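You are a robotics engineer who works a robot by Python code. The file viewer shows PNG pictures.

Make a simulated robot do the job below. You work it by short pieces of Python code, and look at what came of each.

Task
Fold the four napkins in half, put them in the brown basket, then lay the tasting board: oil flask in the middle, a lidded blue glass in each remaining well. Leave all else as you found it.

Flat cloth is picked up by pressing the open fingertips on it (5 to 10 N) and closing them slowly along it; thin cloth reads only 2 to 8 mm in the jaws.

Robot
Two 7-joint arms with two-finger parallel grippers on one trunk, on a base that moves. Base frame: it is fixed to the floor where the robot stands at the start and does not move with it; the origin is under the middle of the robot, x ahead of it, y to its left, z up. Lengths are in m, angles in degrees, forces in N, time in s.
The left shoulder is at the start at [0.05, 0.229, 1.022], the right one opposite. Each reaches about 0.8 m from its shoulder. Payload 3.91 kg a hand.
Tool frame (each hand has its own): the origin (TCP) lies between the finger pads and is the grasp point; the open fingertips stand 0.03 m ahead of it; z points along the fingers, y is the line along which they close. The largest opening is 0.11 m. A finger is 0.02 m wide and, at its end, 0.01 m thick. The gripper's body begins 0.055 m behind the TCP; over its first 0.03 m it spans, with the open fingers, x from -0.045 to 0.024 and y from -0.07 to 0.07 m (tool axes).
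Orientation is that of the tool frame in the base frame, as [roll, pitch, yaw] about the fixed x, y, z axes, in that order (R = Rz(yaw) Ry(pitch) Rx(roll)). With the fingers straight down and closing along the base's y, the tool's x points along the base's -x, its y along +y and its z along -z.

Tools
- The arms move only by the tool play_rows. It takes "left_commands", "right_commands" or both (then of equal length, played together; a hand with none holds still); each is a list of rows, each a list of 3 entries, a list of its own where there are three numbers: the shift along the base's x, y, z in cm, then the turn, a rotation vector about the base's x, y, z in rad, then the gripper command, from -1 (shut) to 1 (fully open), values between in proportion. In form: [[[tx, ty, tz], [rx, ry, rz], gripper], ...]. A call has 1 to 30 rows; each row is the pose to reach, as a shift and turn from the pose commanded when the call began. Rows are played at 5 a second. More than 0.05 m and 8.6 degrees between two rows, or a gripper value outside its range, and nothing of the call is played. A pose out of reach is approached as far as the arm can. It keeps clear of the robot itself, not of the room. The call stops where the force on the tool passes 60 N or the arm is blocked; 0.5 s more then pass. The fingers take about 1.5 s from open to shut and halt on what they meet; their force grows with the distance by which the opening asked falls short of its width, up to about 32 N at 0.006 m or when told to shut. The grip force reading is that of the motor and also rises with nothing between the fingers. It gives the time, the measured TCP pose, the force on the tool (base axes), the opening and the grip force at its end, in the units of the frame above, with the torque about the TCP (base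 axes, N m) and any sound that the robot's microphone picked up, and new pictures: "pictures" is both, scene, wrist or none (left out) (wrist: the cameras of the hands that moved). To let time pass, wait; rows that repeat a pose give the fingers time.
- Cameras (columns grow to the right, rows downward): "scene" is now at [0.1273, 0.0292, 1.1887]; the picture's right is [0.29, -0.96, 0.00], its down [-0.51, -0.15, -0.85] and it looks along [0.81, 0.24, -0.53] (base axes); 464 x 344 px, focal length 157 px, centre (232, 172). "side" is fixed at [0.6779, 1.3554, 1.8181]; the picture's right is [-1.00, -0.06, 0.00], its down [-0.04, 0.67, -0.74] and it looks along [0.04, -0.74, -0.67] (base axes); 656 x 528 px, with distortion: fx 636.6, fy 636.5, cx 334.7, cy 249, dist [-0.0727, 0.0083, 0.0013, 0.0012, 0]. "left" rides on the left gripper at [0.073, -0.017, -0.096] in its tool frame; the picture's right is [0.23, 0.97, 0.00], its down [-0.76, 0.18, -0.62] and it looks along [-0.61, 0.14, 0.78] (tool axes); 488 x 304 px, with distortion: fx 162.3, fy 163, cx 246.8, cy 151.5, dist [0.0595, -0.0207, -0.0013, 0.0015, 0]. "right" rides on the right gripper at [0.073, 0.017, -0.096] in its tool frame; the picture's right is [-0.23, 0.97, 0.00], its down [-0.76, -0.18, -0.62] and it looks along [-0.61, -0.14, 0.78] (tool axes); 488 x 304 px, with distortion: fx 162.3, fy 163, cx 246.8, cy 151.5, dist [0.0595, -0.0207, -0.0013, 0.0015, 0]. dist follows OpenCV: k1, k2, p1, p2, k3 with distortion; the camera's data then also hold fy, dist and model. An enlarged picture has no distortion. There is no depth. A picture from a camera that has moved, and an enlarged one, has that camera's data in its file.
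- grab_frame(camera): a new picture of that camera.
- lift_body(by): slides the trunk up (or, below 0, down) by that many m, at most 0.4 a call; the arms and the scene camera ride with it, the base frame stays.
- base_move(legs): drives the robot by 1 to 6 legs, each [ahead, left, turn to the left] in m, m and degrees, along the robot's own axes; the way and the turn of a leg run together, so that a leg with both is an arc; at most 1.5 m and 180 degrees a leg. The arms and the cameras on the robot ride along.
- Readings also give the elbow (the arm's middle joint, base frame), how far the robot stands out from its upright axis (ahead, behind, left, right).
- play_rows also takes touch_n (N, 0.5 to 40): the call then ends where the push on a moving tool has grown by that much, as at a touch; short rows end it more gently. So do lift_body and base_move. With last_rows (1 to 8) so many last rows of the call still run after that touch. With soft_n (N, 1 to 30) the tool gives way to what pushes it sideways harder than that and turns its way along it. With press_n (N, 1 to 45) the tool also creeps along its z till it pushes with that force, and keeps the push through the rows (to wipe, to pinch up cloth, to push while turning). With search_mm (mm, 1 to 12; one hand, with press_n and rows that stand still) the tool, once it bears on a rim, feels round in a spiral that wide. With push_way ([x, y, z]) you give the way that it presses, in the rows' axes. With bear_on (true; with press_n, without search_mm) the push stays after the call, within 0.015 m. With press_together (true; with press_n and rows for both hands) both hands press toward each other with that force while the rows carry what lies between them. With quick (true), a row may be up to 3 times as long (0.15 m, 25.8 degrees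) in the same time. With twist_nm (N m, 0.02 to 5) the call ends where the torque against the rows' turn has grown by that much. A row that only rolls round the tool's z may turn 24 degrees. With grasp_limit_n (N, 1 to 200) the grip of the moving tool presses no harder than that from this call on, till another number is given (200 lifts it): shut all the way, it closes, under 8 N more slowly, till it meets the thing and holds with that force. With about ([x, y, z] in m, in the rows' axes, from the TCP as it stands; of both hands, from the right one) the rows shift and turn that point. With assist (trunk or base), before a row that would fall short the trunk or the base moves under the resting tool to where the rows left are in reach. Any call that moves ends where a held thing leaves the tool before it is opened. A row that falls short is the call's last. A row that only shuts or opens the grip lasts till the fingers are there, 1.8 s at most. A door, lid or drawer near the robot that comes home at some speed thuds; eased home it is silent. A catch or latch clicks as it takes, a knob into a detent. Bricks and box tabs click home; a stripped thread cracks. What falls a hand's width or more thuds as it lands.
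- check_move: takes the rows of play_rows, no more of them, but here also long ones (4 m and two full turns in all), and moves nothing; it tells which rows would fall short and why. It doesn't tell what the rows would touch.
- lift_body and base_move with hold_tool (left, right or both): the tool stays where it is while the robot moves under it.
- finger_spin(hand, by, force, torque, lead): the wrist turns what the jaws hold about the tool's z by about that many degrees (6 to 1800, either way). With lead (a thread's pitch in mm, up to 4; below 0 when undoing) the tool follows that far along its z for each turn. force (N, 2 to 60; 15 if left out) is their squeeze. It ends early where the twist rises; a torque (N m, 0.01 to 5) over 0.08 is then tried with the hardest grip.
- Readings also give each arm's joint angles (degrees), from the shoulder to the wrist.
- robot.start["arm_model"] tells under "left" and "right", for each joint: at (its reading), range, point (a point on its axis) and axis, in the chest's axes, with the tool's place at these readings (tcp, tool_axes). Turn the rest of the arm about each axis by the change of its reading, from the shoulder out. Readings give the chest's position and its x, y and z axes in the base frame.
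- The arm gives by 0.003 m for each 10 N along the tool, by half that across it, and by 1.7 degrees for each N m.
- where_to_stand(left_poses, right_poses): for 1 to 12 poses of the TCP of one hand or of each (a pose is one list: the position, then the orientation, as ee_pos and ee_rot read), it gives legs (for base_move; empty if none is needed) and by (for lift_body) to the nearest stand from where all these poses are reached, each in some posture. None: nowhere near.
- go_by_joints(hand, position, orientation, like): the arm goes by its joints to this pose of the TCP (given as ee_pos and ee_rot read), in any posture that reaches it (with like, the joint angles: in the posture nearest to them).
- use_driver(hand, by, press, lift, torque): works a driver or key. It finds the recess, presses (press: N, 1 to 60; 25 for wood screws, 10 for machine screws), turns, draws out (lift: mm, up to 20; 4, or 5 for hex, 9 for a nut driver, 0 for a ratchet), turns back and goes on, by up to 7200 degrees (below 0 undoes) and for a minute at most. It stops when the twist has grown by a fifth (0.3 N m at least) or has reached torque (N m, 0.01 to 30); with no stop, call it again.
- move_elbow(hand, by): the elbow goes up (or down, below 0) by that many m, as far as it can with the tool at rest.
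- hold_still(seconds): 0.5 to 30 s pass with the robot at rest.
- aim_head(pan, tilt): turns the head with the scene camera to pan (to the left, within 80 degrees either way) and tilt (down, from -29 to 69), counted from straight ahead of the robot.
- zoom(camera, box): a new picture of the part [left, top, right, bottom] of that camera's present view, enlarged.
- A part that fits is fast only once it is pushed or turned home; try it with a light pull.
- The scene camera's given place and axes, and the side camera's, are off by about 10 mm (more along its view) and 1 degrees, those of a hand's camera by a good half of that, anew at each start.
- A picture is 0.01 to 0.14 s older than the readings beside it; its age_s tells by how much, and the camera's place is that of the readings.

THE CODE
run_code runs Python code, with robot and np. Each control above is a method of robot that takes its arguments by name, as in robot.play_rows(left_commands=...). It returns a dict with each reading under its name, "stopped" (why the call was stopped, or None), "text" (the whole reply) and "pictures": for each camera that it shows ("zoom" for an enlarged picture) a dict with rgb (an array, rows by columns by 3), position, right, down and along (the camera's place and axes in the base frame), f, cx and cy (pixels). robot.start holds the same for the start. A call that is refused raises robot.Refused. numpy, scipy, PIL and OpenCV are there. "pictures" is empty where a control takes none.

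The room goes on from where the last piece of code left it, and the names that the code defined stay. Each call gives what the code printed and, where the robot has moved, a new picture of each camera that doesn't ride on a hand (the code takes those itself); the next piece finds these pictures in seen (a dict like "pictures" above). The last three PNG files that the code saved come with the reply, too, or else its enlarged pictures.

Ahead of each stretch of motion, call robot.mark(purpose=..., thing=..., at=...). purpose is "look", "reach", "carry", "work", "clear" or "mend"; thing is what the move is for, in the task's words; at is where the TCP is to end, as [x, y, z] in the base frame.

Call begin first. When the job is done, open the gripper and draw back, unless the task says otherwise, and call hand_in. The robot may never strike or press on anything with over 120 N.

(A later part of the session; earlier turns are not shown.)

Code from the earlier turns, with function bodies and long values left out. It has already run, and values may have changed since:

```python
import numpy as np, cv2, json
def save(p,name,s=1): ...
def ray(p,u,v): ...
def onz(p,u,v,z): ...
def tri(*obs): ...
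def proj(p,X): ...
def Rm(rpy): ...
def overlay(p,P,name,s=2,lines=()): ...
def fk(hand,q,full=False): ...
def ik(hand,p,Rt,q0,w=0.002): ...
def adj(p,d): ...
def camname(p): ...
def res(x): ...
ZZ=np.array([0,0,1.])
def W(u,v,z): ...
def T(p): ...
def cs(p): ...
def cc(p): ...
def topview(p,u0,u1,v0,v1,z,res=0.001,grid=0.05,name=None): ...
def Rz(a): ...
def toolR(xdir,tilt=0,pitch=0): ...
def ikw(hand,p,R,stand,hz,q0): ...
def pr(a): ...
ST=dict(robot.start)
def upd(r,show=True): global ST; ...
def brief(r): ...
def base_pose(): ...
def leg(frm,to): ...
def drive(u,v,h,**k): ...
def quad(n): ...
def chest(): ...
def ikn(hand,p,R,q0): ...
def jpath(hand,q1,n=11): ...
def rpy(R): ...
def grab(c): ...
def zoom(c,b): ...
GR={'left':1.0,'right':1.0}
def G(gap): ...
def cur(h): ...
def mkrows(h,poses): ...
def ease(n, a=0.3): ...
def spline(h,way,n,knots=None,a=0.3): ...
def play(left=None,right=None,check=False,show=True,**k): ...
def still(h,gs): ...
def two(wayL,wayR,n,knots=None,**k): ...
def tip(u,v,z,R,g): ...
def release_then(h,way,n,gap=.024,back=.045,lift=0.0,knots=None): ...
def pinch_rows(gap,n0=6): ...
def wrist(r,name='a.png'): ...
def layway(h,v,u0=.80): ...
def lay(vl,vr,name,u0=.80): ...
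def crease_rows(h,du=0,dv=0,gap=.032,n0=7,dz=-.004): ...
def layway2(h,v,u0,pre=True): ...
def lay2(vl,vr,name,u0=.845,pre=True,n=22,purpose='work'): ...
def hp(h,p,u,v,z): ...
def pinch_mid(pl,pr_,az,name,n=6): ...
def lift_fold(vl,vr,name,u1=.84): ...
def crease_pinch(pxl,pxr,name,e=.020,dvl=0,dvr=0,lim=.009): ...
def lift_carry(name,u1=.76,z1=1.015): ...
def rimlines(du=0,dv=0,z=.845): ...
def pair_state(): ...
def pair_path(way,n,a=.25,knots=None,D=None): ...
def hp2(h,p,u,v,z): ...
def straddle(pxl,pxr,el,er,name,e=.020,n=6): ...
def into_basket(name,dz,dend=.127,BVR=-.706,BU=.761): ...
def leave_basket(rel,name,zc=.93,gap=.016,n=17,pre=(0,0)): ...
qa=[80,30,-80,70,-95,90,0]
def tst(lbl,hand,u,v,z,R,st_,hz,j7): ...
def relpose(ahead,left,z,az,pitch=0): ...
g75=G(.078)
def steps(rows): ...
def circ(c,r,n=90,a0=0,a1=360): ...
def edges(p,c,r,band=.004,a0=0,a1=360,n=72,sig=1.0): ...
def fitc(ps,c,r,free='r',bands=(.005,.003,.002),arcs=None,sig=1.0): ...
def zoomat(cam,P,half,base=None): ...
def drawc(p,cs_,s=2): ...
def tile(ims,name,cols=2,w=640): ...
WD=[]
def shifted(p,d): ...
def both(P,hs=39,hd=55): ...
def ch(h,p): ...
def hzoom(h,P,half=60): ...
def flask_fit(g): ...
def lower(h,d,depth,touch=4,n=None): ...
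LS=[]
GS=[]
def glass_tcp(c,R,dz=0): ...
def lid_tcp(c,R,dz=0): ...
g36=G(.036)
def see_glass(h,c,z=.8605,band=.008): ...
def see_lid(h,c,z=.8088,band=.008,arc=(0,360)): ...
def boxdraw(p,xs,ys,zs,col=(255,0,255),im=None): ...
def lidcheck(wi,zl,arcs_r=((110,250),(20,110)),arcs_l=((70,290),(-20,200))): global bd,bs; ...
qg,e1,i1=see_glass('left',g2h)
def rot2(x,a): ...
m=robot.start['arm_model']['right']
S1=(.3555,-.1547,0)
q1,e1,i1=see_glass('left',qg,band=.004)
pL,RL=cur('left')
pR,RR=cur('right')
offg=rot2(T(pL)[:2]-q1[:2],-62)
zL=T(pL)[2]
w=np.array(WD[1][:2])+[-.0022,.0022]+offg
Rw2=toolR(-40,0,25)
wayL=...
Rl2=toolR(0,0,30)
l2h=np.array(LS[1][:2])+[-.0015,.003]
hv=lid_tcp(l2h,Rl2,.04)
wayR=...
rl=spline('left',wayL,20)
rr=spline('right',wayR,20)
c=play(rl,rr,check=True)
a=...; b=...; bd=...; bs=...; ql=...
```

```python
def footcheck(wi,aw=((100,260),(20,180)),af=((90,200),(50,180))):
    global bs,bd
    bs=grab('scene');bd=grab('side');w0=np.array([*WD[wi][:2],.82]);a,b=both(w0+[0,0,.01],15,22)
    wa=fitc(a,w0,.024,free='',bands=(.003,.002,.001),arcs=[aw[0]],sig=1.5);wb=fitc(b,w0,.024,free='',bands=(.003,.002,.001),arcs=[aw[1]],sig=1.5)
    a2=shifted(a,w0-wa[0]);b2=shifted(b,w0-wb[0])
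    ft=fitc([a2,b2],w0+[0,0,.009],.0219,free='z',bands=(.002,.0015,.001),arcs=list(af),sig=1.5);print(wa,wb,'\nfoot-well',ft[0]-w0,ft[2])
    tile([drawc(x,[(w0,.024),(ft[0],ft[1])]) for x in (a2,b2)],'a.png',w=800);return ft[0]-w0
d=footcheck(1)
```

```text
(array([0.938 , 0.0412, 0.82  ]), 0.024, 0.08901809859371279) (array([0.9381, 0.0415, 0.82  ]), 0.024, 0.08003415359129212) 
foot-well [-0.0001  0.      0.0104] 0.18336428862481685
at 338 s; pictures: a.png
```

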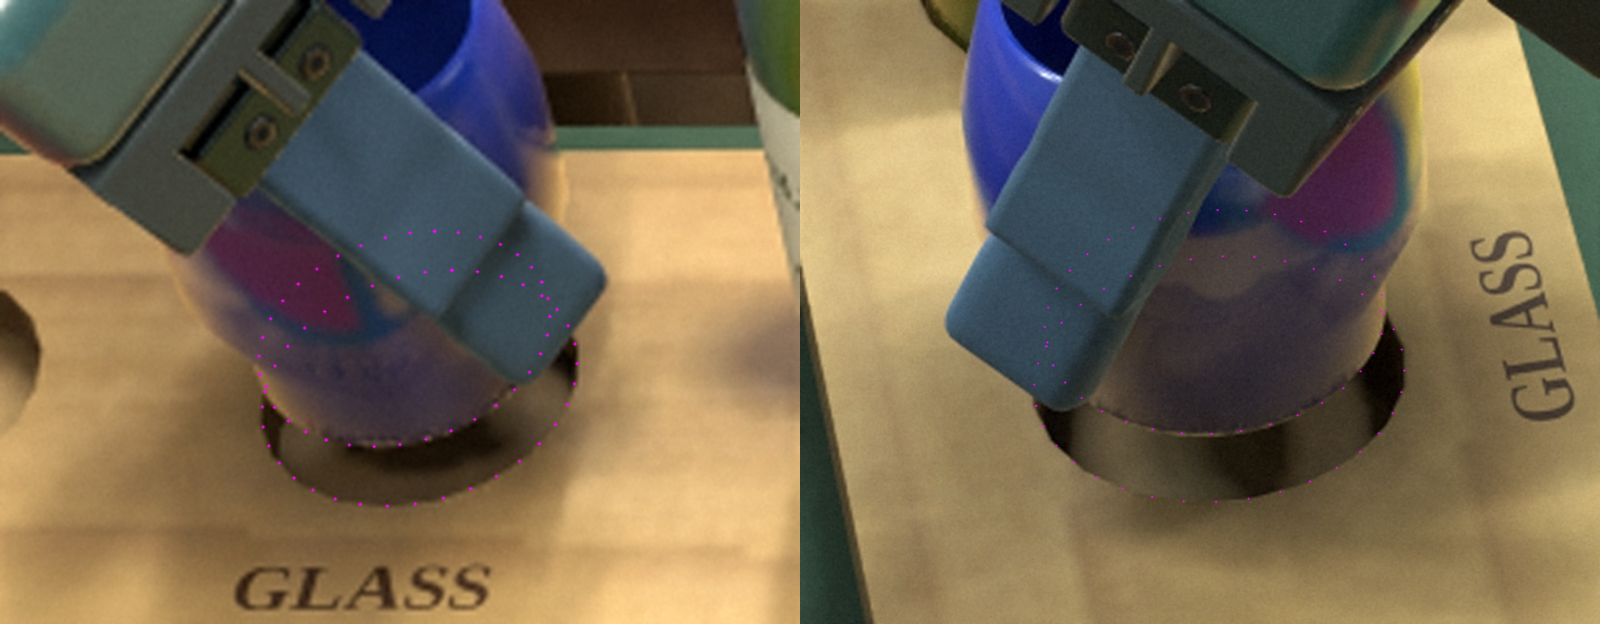

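```python
r=lower('left',(0,0),.021,touch=4)
dz=T(cur('left')[0])[2]-zL;print('seat',dz)
if dz<.0135:
    pL,RL=cur('left');pR,RR=cur('right');GR['left']=g75
    Rg1=toolR(20,0,25);pre=W(.955,.325,.925)
    wayL=[(pL-RL[:,2]*.03+ZZ*.022,RL,g75),(W(.915,.15,.94),toolR(-22,0,25),g75),(pre,Rg1,g75)]
    tR=lid_tcp(ql,Rl2)
    rl=still('left',[g75])+spline('left',wayL,16);rr=still('right',[g36])+spline('right',[(tR,Rl2,g36)],9);rr+=[(tR,Rl2,g36)]*2+[(tR,Rl2,-1)]*5;print(steps(rl),steps(rr))
    c=play(rl,rr,check=True)
    if 'every row is in reach' in c['text']:
        robot.mark(purpose="reach", thing="lid", at=[float(x) for x in tR])
        r=play(rl,rr,grasp_limit_n=12)
        q2,e2,i2=see_lid('right',ql,band=.004);print(q2,e2)
        bs=grab('scene');bd=grab('side');a,b=both([.938,-.047,.87],60,70)
        tile([a['rgb'],b['rgb'],i2],'b.png',w=800)
```

```text
t=340.0 stop=stopped in row 7 (left hand): the force on the tool changed by as much as was asked; the commanded pose now lies on the row's line, as far along as the tool got
 left T=[0.9315 0.0481 0.8598] F=[-0.1 -0.5  0.6] gap=0.0576 gf=9.4 q=[  59   42  -64   85 -111   68   -3]
 right T=[ 0.9476 -0.4906  0.8882] F=[ 0.1  0.1 -0.2] gap=0.0358 gf=0.0 q=[  84   56  -98   88 -113   53   42]
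  > left joints allow a turn about the tool's z of: [170.0, -210.0]
  > stops so far: 1
  > stopped in row 7 (left hand): the force on the tool changed by as much as was asked; the commanded pose now lies on the row's line, as far along as the tool got
sank 0.018100000000000005
seat 0.010700000000000043
(np.float64(0.030830369364477143), np.float64(6.086960392096214)) (np.float64(0.005610104182160309), np.float64(0.06146067408399285))
every row is in reach
t=344.1 stop=None
 left T=[0.9552 0.3254 0.9255] F=[ 0.  -0.5 -0.2] gap=0.0775 gf=0.0 q=[  64   56  -56   69 -119   74   29]
 right T=[ 0.9479 -0.4904  0.848 ] F=[ 0.   0.4 -0.1] gap=0.0173 gf=7.0 q=[  79   54  -98   85 -116   48   43]
  > left joints allow a turn about the tool's z of: [200.0, -150.0]
  > right joints allow a turn about the tool's z of: [140.0, -220.0]
  > stops so far: 1
[ 0.9595 -0.4897  0.8138] 0.16662976952751435
at 344 s; pictures: scene, side, b.png
```

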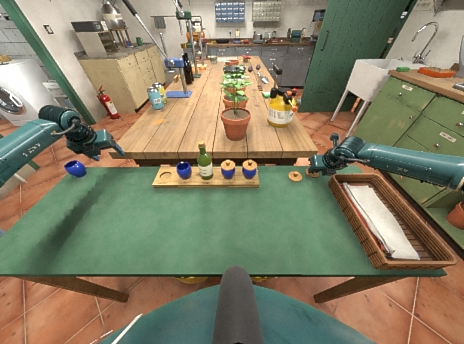

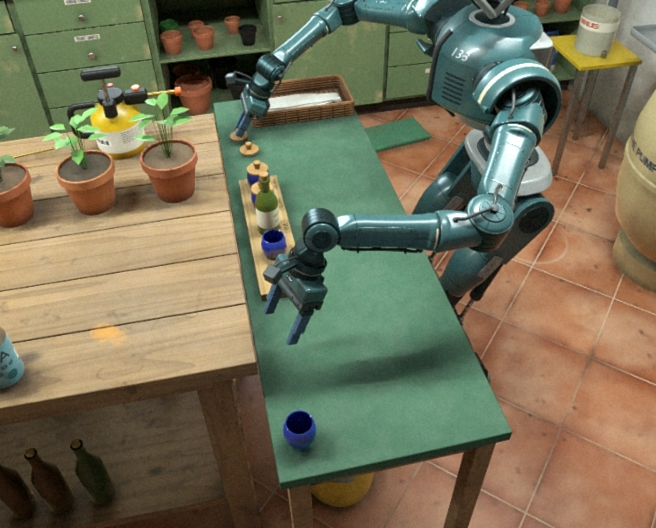

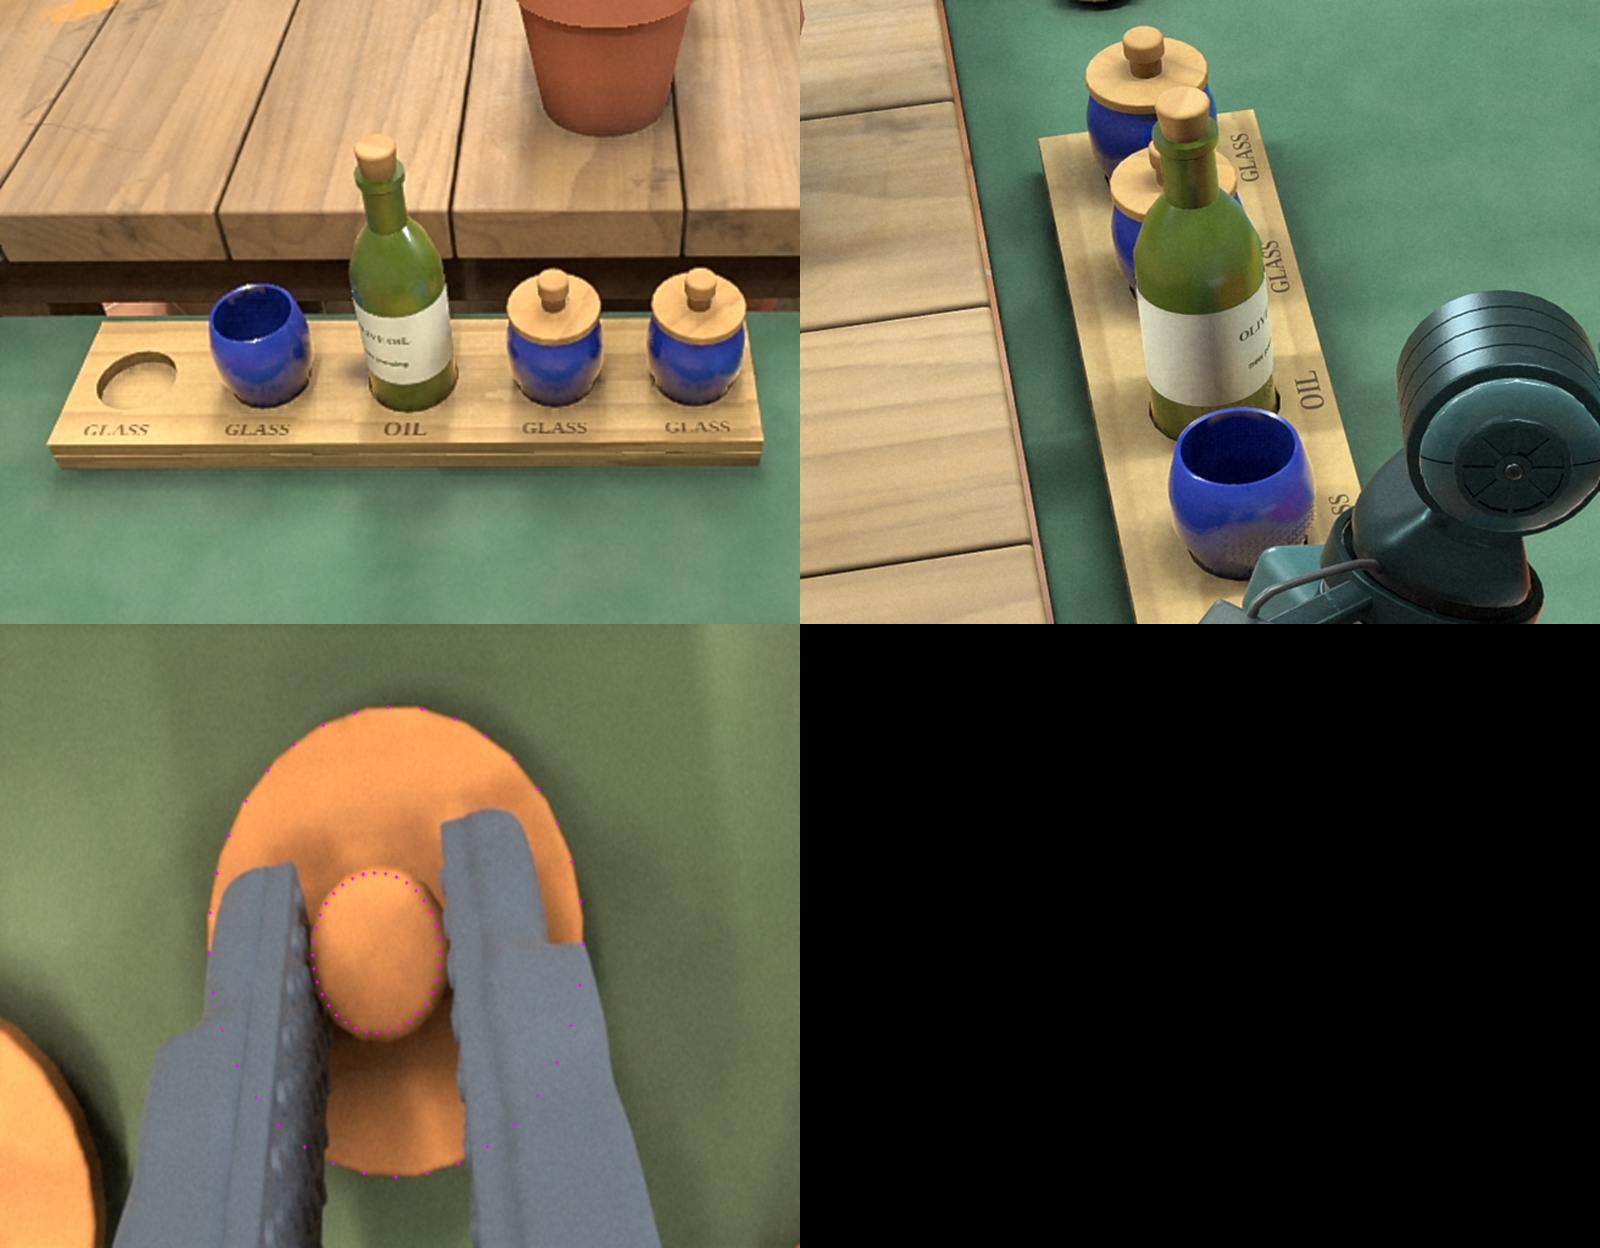

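```python
pR,RR=cur('right');zR=T(pR)[2];offl=T(pR)[:2]-q2[:2]
e_=W(.885,-.46,.945)
robot.mark(purpose="carry", thing="lid", at=[float(x) for x in W(.93,.045,.93)])
r=play(right=spline('right',[(pR+ZZ*.03,RR,-1),(e_,toolR(-4,0,30),-1)],10))
if .014<ST['right_finger_gap']<.02:
    r=drive(.350,.025,0)
    bs=grab('scene');bd=grab('side')
    a,b=both([*WD[0][:2],.82],15,22)
    wa=fitc(a,[*WD[0][:2],.82],.024,free='',bands=(.008,.003,.0015),sig=1.5);print('scene w1',wa,WD[0])
    qg,e1,i1=see_glass('left',GS[0][:2],band=.012);print(qg,e1,GS[0])
    tile([drawc(a,[(wa[0],.024)]),b['rgb'],i1],'a.png')
```

```text
t=346.6 stop=None
 left T=[0.9549 0.3251 0.9243] F=[-0.2 -0.2  0. ] gap=0.0775 gf=0.0 q=[  64   56  -56   69 -119   74   29]
 right T=[ 0.8853 -0.4603  0.9451] F=[ 0.2  0.5 -0.3] gap=0.0168 gf=10.0 q=[  90   63  -96  108 -117   66   56]
  > right joints allow a turn about the tool's z of: [120.0, -230.0]
  > stops so far: 1
leg [-0.005  0.179 -0.1  ]
t=349.3 stop=None
 left T=[0.9533 0.4959 0.9249] F=[-0.3 -0.3 -0.1] gap=0.0775 gf=0.0 q=[  64   56  -56   69 -119   74   29]
 right T=[ 0.8793 -0.2883  0.9456] F=[ 0.1  0.1 -0.3] gap=0.0168 gf=9.8 q=[  90   62  -96  108 -117   66   56]
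  > stops so far: 1
base [ 0.3544  0.0194 -0.4   ] chest [0.3344, 0.117, 1.1436]
scene w1 (array([0.938, 0.125, 0.82 ]), 0.024, 0.0942690117903041) [0.9381 0.1255 0.82  ]
[0.9667 0.5164 0.8615] 0.07806487917421008 [0.9686 0.5144 0.8605]
at 349 s; pictures: scene, side, a.png
```

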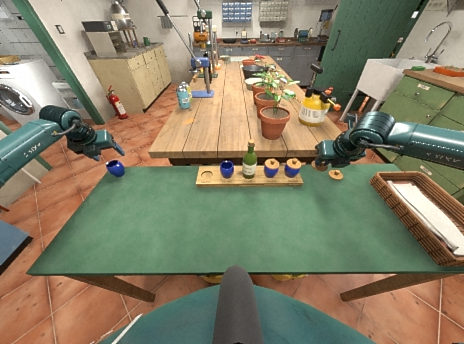

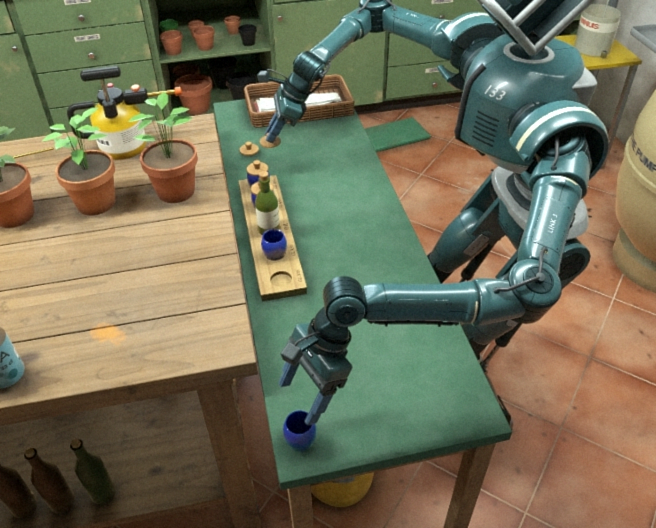

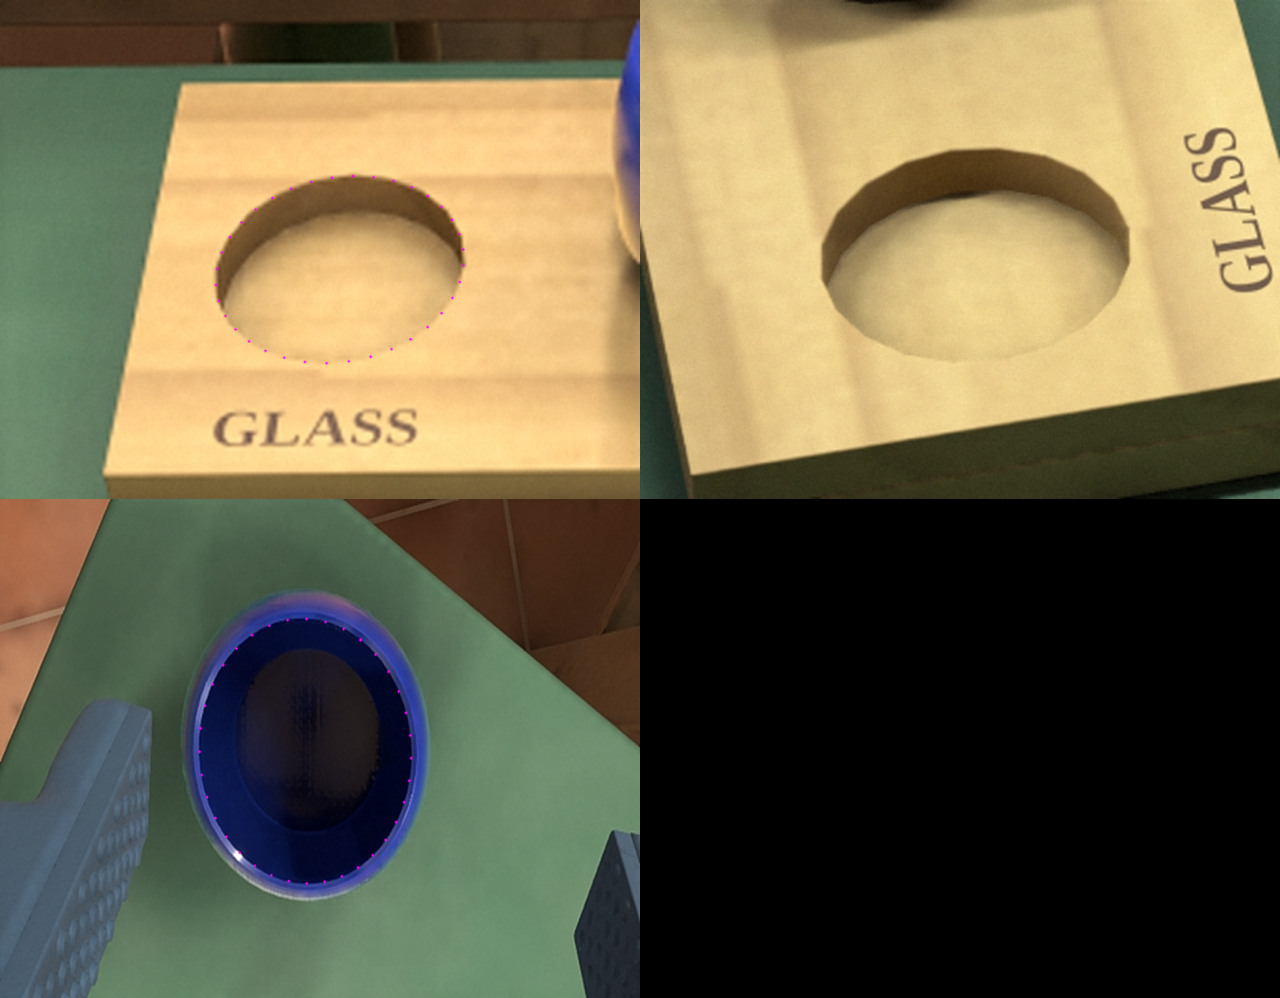

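```python
pL,RL=cur('left');pR,RR=cur('right')
tL=glass_tcp(qg,Rg1)
Rp=toolR(-25,0,30);o=rot2(offl,-25)
tR=W(*(np.array(WD[1][:2])+[-.0012,0]+o),zR+.0815)
wayR=[(W(.835,-.15,.955),toolR(-10,0,30),-1),(W(.835,-.005,.955),toolR(-20,0,30),-1),(W(.885,.048,.945),Rp,-1),(tR,Rp,-1)]
rr=spline('right',wayR,20);rl=spline('left',[(tL+ZZ*.048,Rg1,g75),(tL,Rg1,g75)],14);rl+=[rl[-1]]*6;print(steps(rl),steps(rr))
c=play(rl,rr,check=True)
if 'every row is in reach' in c['text']:
    robot.mark(purpose="carry", thing="lid", at=[float(x) for x in tR])
    r=play(rl,rr)
    d=lidcheck(1,.8088+T(cur('right')[0])[2]-zR,arcs_r=((110,250),(20,160)))
    q1,e1,i1=see_glass('left',qg,band=.004);print(q1,e1);tile([i1],'b.png',cols=1)
```

```text
(np.float64(0.007720629295234136), np.float64(0.021951783080776027)) (np.float64(0.03029048488645726), np.float64(1.7971630235326177))
every row is in reach
t=353.7 stop=None
 left T=[0.9603 0.5143 0.8493] F=[ 0.2 -0.4  0.1] gap=0.0775 gf=0.0 q=[  58   52  -57   59 -120   63   25]
 right T=[0.9261 0.046  0.9294] F=[-0.1  0.2 -0.2] gap=0.0168 gf=9.2 q=[  86   -2  -94   66 -122   87   95]
  > left joints allow a turn about the tool's z of: [200.0, -170.0]
  > right joints allow a turn about the tool's z of: [90.0, -270.0]
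  > stops so far: 1
rim (array([0.9379, 0.0409, 0.8727]), 0.0225, 0.2218531839149069) (array([0.9385, 0.0421, 0.8727]), 0.0225, 0.11162712634349772) 
lid underside - rim [-0.0004  0.0013  0.0151] 0.07079230265954332
[0.966  0.5132 0.8615] 0.653220455307425
at 354 s; pictures: scene, side, a.png, b.png
```

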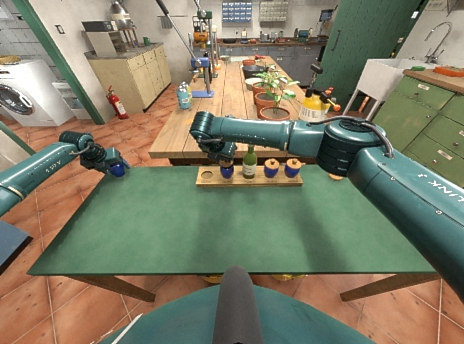

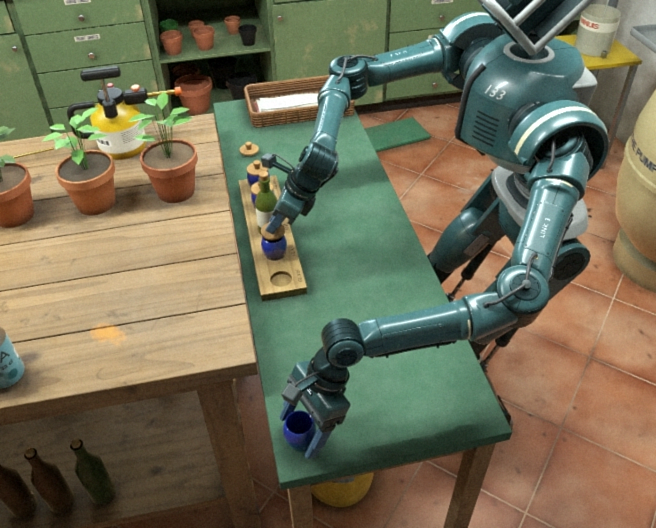

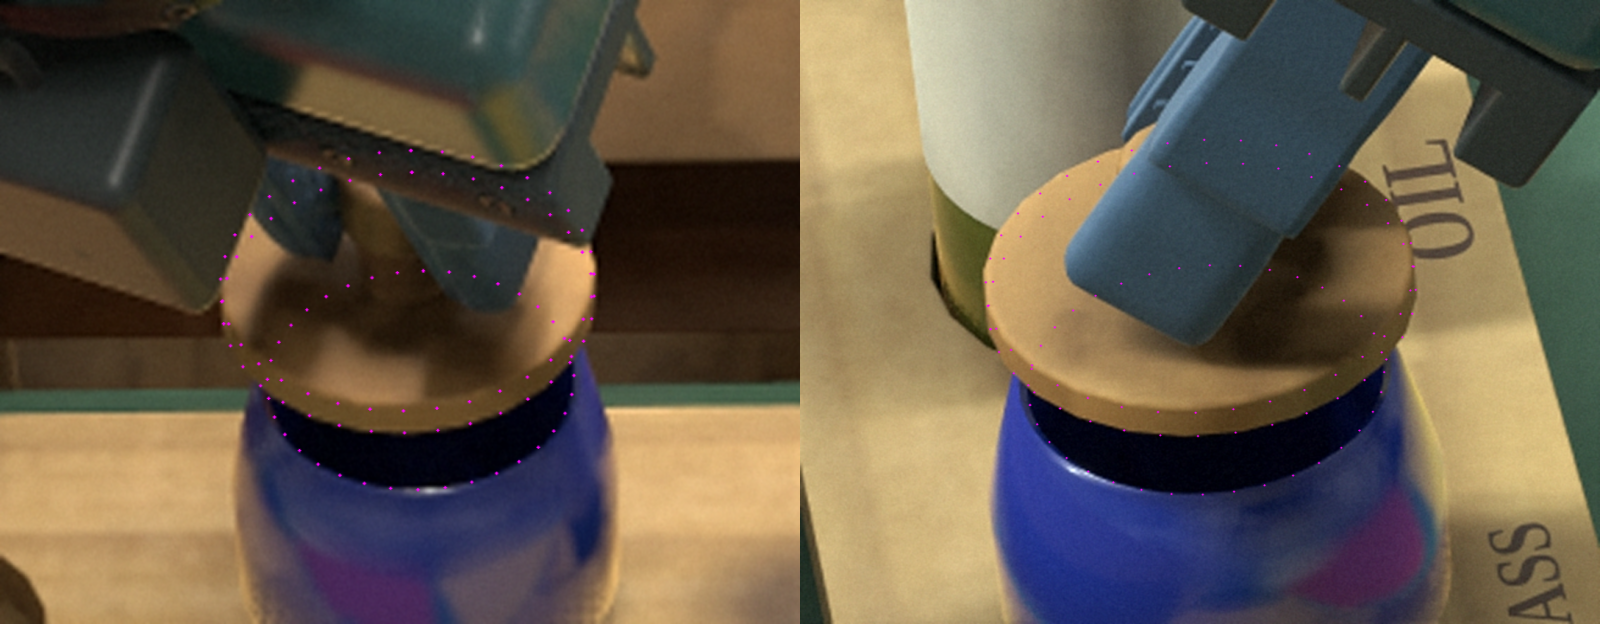

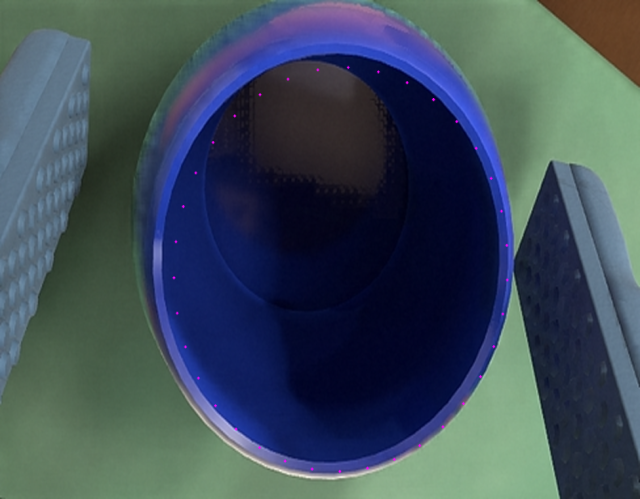

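```python
z0=T(cur('right')[0])[2]
r=lower('right',(.0004,-.0012),.0175,touch=3)
if z0-T(cur('right')[0])[2]>.013:
    robot.mark(purpose="reach", thing="blue glass", at=[float(x) for x in cur('left')[0]])
    r=play(still('left',[-1]*3),still('right',[g36]*3),grasp_limit_n=12)
pL,RL=cur('left')
q1,e1,i1=see_glass('left',T(pL)[:2]+rot2([.0066,-.0005],20),band=.0015);print(q1,e1,q1[:2]-T(pL)[:2])
bs=grab('scene');bd=grab('side');a,b=both([*WD[1][:2],.87],20,26);tile([a['rgb'],b['rgb'],i1],'a.png',w=800)
```

```text
t=355.7 stop=stopped in row 6 (right hand): the force on the tool changed by as much as was asked; the commanded pose now lies on the row's line, as far along as the tool got
 left T=[0.9601 0.5142 0.8494] F=[-0.1 -0.5  0.1] gap=0.0775 gf=0.1 q=[  58   52  -57   59 -120   63   25]
 right T=[0.9266 0.0441 0.9144] F=[ 0.4 -0.1  0.6] gap=0.0168 gf=9.6 q=[  84   -2  -95   66 -124   86   96]
  > right joints allow a turn about the tool's z of: [90.0, -270.0]
  > stops so far: 1
  > stopped in row 6 (right hand): the force on the tool changed by as much as was asked; the commanded pose now lies on the row's line, as far along as the tool got
sank 0.015000000000000013
t=358.4 stop=None
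 left T=[0.9603 0.5141 0.8495] F=[-0.1 -0.4  0.1] gap=0.0576 gf=9.4 q=[  58   52  -57   59 -120   63   25]
 right T=[0.9266 0.0441 0.9144] F=[0.  0.1 0.2] gap=0.0358 gf=0.0 q=[  84   -2  -95   66 -124   86   96]
  > left joints allow a turn about the tool's z of: [200.0, -170.0]
  > right joints allow a turn about the tool's z of: [90.0, -270.0]
  > stops so far: 1
[0.9661 0.5155 0.8615] 0.15606476371507993 [0.0058 0.0014]
at 358 s; pictures: scene, side, a.png
```

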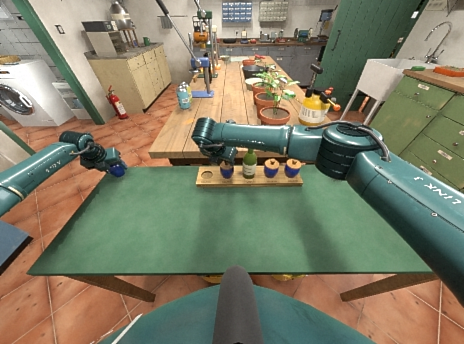

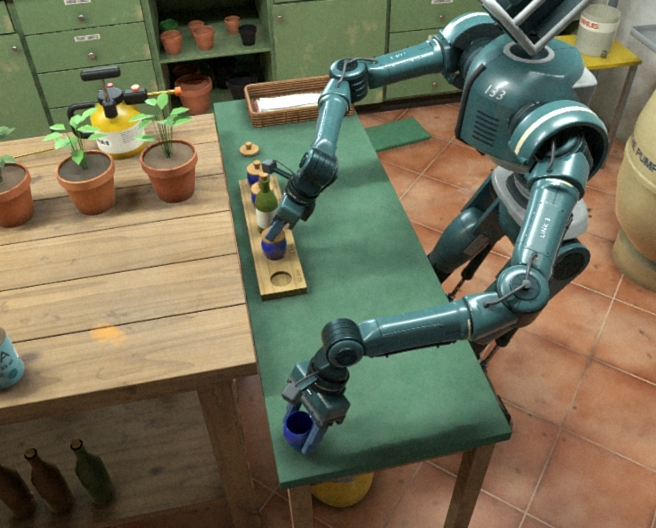

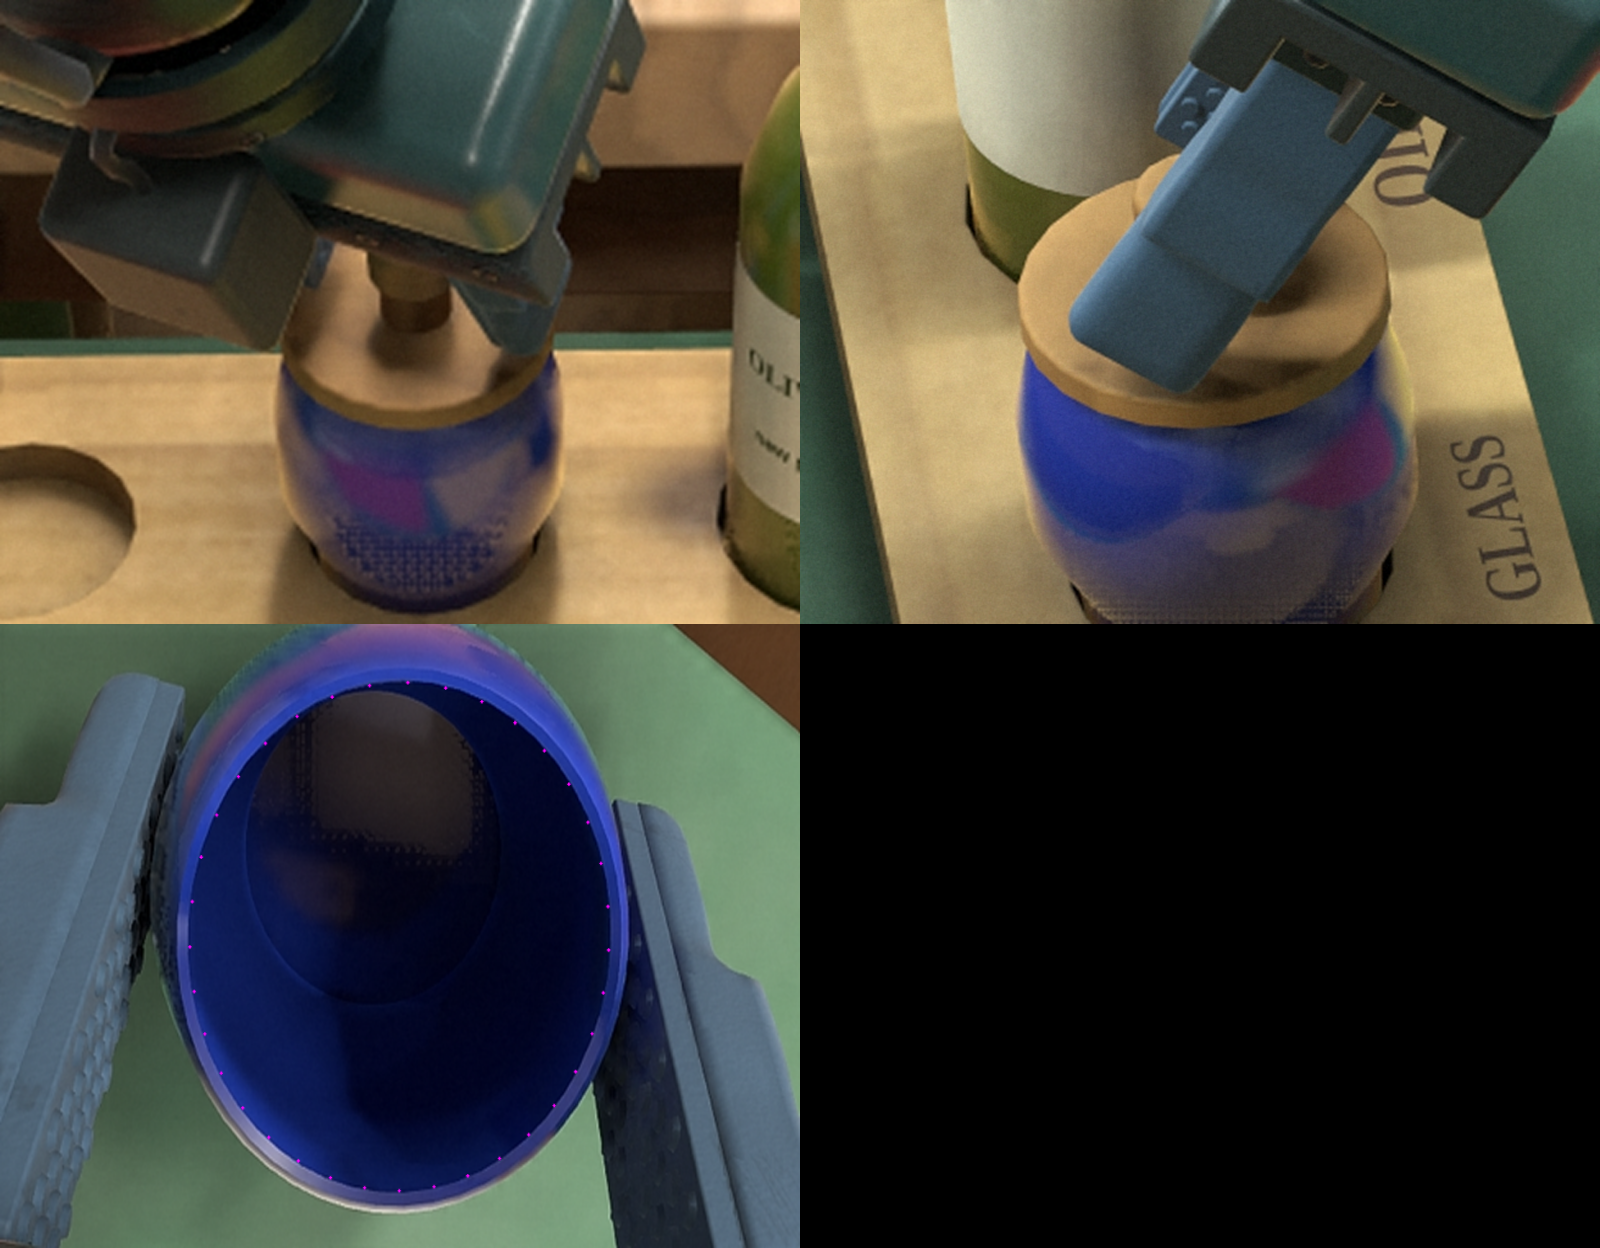

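```python
pL,RL=cur('left');pR,RR=cur('right');offg=rot2(T(pL)[:2]-q1[:2],-66);zL=T(pL)[2];print(offg)
w=np.array(WD[0][:2])+[-.0018,.002]+offg;Rw1=toolR(-46,0,25)
wayL=[(pL+ZZ*.03,RL,-1),(W(.94,.41,zL+.055),toolR(0,0,25),-1),(W(.928,.24,zL+.055),toolR(-32,0,25),-1),(W(w[0]-.001,w[1]+.015,zL+.04),Rw1,-1),(W(*w,zL+.029),Rw1,-1)]
Rl1=toolR(-12,0,30);l1h=np.array(LS[0][:2])+[-.0015,.003];hv=lid_tcp(l1h,Rl1,.04)
wayR=[(pR-RR[:,2]*.025+ZZ*.005,RR,g36),(W(.84,.01,.96),toolR(-22,0,30),g36),(W(.835,-.15,.96),toolR(-17,0,30),g36),(W(.89,-.34,.93),toolR(-13,0,30),g36),(hv+ZZ*.012+W(-.005,.012,0),Rl1,g36),(hv,Rl1,g36)]
rl=spline('left',wayL,24);rr=spline('right',wayR,24);print(steps(rl),steps(rr),min(np.linalg.norm(a[0]-b[0]) for a,b in zip(rl,rr)))
c=play(rl,rr,check=True)
if 'every row is in reach' in c['text'] and .05<ST['left_finger_gap']<.062:
    robot.mark(purpose="carry", thing="blue glass", at=[float(x) for x in rl[-1][0]])
    r=play(rl,rr)
    d=footcheck(0,aw=((100,220),(50,180)),af=((90,190),(60,180)))
    ql,e,i2=see_lid('right',l1h);print(ql,e)
    tile([i2],'b.png',cols=1)
```

```text
[-0.0037  0.0047]
(np.float64(0.02880245077562368), np.float64(4.219104402484232)) (np.float64(0.033860416607198886), np.float64(0.9530468504131655)) 0.4716494023621469
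every row is in reach
t=363.5 stop=None
 left T=[0.9329 0.132  0.8779] F=[-0.1 -0.2 -0.6] gap=0.0576 gf=9.8 q=[  62   31  -65   83 -114   72   -1]
 right T=[ 0.9295 -0.4087  0.8881] F=[ 0.3  0.  -0.1] gap=0.0358 gf=0.0 q=[  81   63  -94   85 -113   54   43]
  > left joints allow a turn about the tool's z of: [170.0, -200.0]
  > right joints allow a turn about the tool's z of: [130.0, -220.0]
  > stops so far: 1
(array([0.938 , 0.1251, 0.82  ]), 0.024, 0.1275892298843954) (array([0.938 , 0.1257, 0.82  ]), 0.024, 0.12408731143558756) 
foot-well [-0.      0.0001  0.0105] 0.1761004996540666
[ 0.9407 -0.4118  0.8138] 0.15166842765679603
at 364 s; pictures: scene, side, a.png, b.png
```

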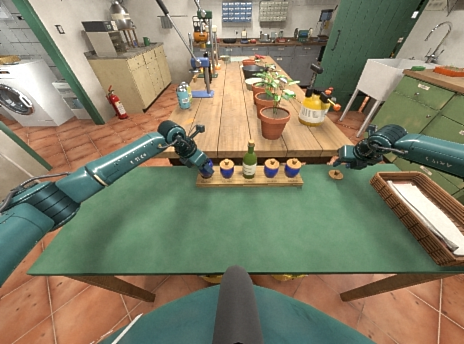

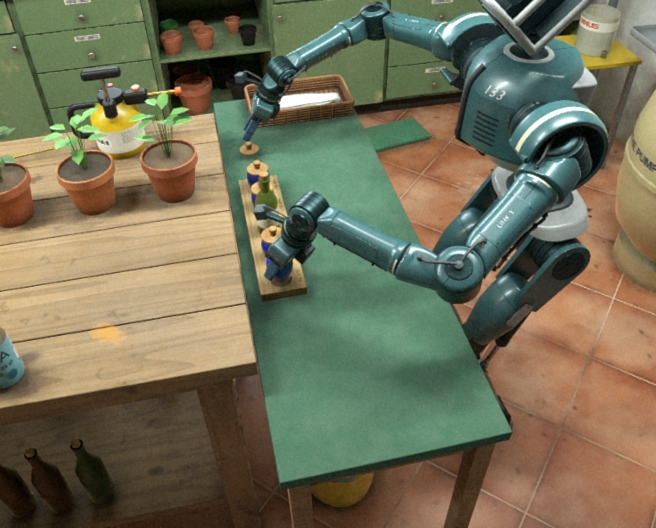

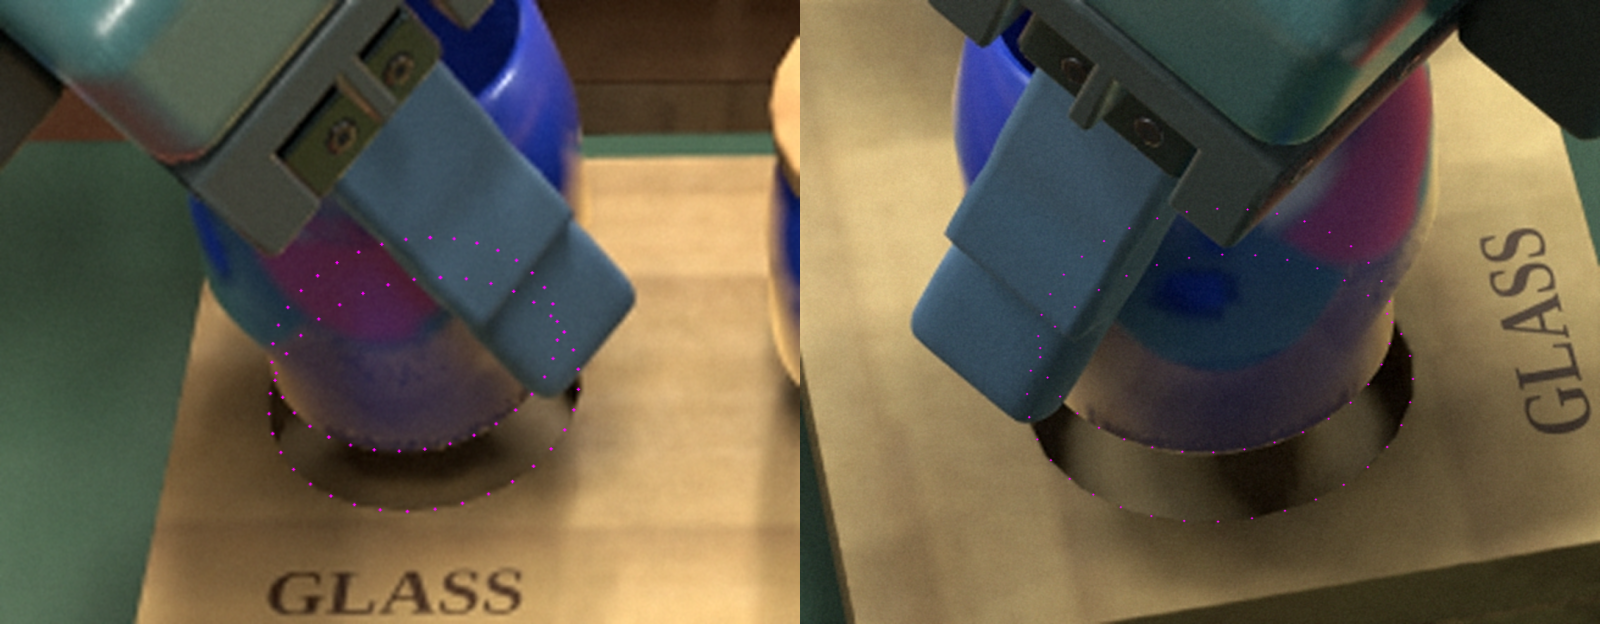

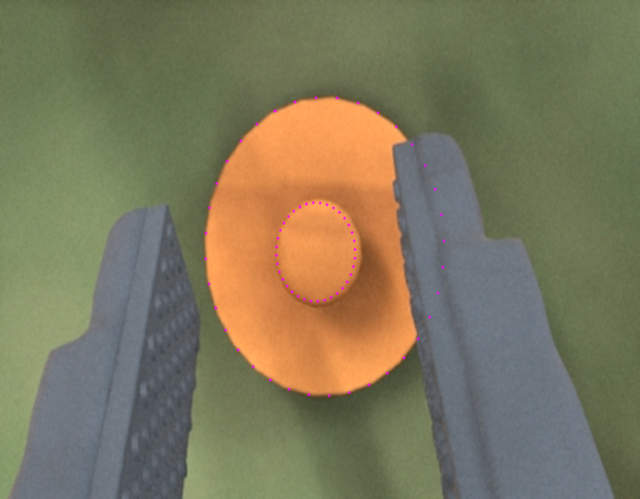

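```python
r=lower('left',(0,0),.021,touch=4)
dz=T(cur('left')[0])[2]-zL;print('seat',dz)
if dz<.0135:
    pL,RL=cur('left');pR,RR=cur('right');GR['left']=g75
    rest=W(.76,.40,1.0)
    wayL=[(pL-RL[:,2]*.03+ZZ*.022,RL,g75),(W(.86,.23,.96),toolR(-36,0,25),g75),(rest,toolR(-15,0,25),1)]
    tR=lid_tcp(ql,Rl1)
    rl=still('left',[g75])+spline('left',wayL,17);rr=still('right',[g36])+spline('right',[(tR,Rl1,g36)],9);rr+=[(tR,Rl1,g36)]*2+[(tR,Rl1,-1)]*6;print(steps(rl),steps(rr))
    c=play(rl,rr,check=True)
    if 'every row is in reach' in c['text']:
        robot.mark(purpose="reach", thing="lid", at=[float(x) for x in tR])
        r=play(rl,rr,grasp_limit_n=12)
        q2,e2,i2=see_lid('right',ql,band=.004);print(q2,e2)
        bs=grab('scene');bd=grab('side');a,b=both([.938,-.047,.87],65,80)
        tile([a['rgb'],b['rgb'],i2],'b.png',w=800)
```

```text
t=365.7 stop=stopped in row 7 (left hand): the force on the tool changed by as much as was asked; the commanded pose now lies on the row's line, as far along as the tool got
 left T=[0.9326 0.1324 0.8603] F=[-0.2 -0.5  0.4] gap=0.0576 gf=9.2 q=[  61   31  -65   82 -115   70   -1]
 right T=[ 0.9291 -0.4085  0.8884] F=[ 0.   0.1 -0.2] gap=0.0358 gf=0.0 q=[  81   63  -94   85 -113   54   43]
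  > left joints allow a turn about the tool's z of: [170.0, -200.0]
  > stops so far: 1
  > stopped in row 7 (left hand): the force on the tool changed by as much as was asked; the commanded pose now lies on the row's line, as far along as the tool got
sank 0.01760000000000006
seat 0.01079999999999992
(np.float64(0.03187472343518679), np.float64(2.916979288688506)) (np.float64(0.0056390669621781), np.float64(0.03732132985532542))
every row is in reach
t=370.2 stop=None
 left T=[0.7596 0.4    0.9999] F=[ 0.3 -0.1  0. ] gap=0.1099 gf=0.0 q=[ 54  93 -50 122 -93  69  17]
 right T=[ 0.9298 -0.4094  0.8486] F=[ 0.2 -0.1 -0.2] gap=0.0168 gf=8.8 q=[  77   61  -95   82 -115   49   44]
  > left joints allow a turn about the tool's z of: [180.0, -150.0]
  > right joints allow a turn about the tool's z of: [130.0, -220.0]
  > stops so far: 1
[ 0.9408 -0.411   0.8138] 0.125697066214266
at 370 s; pictures: scene, side, b.png
```

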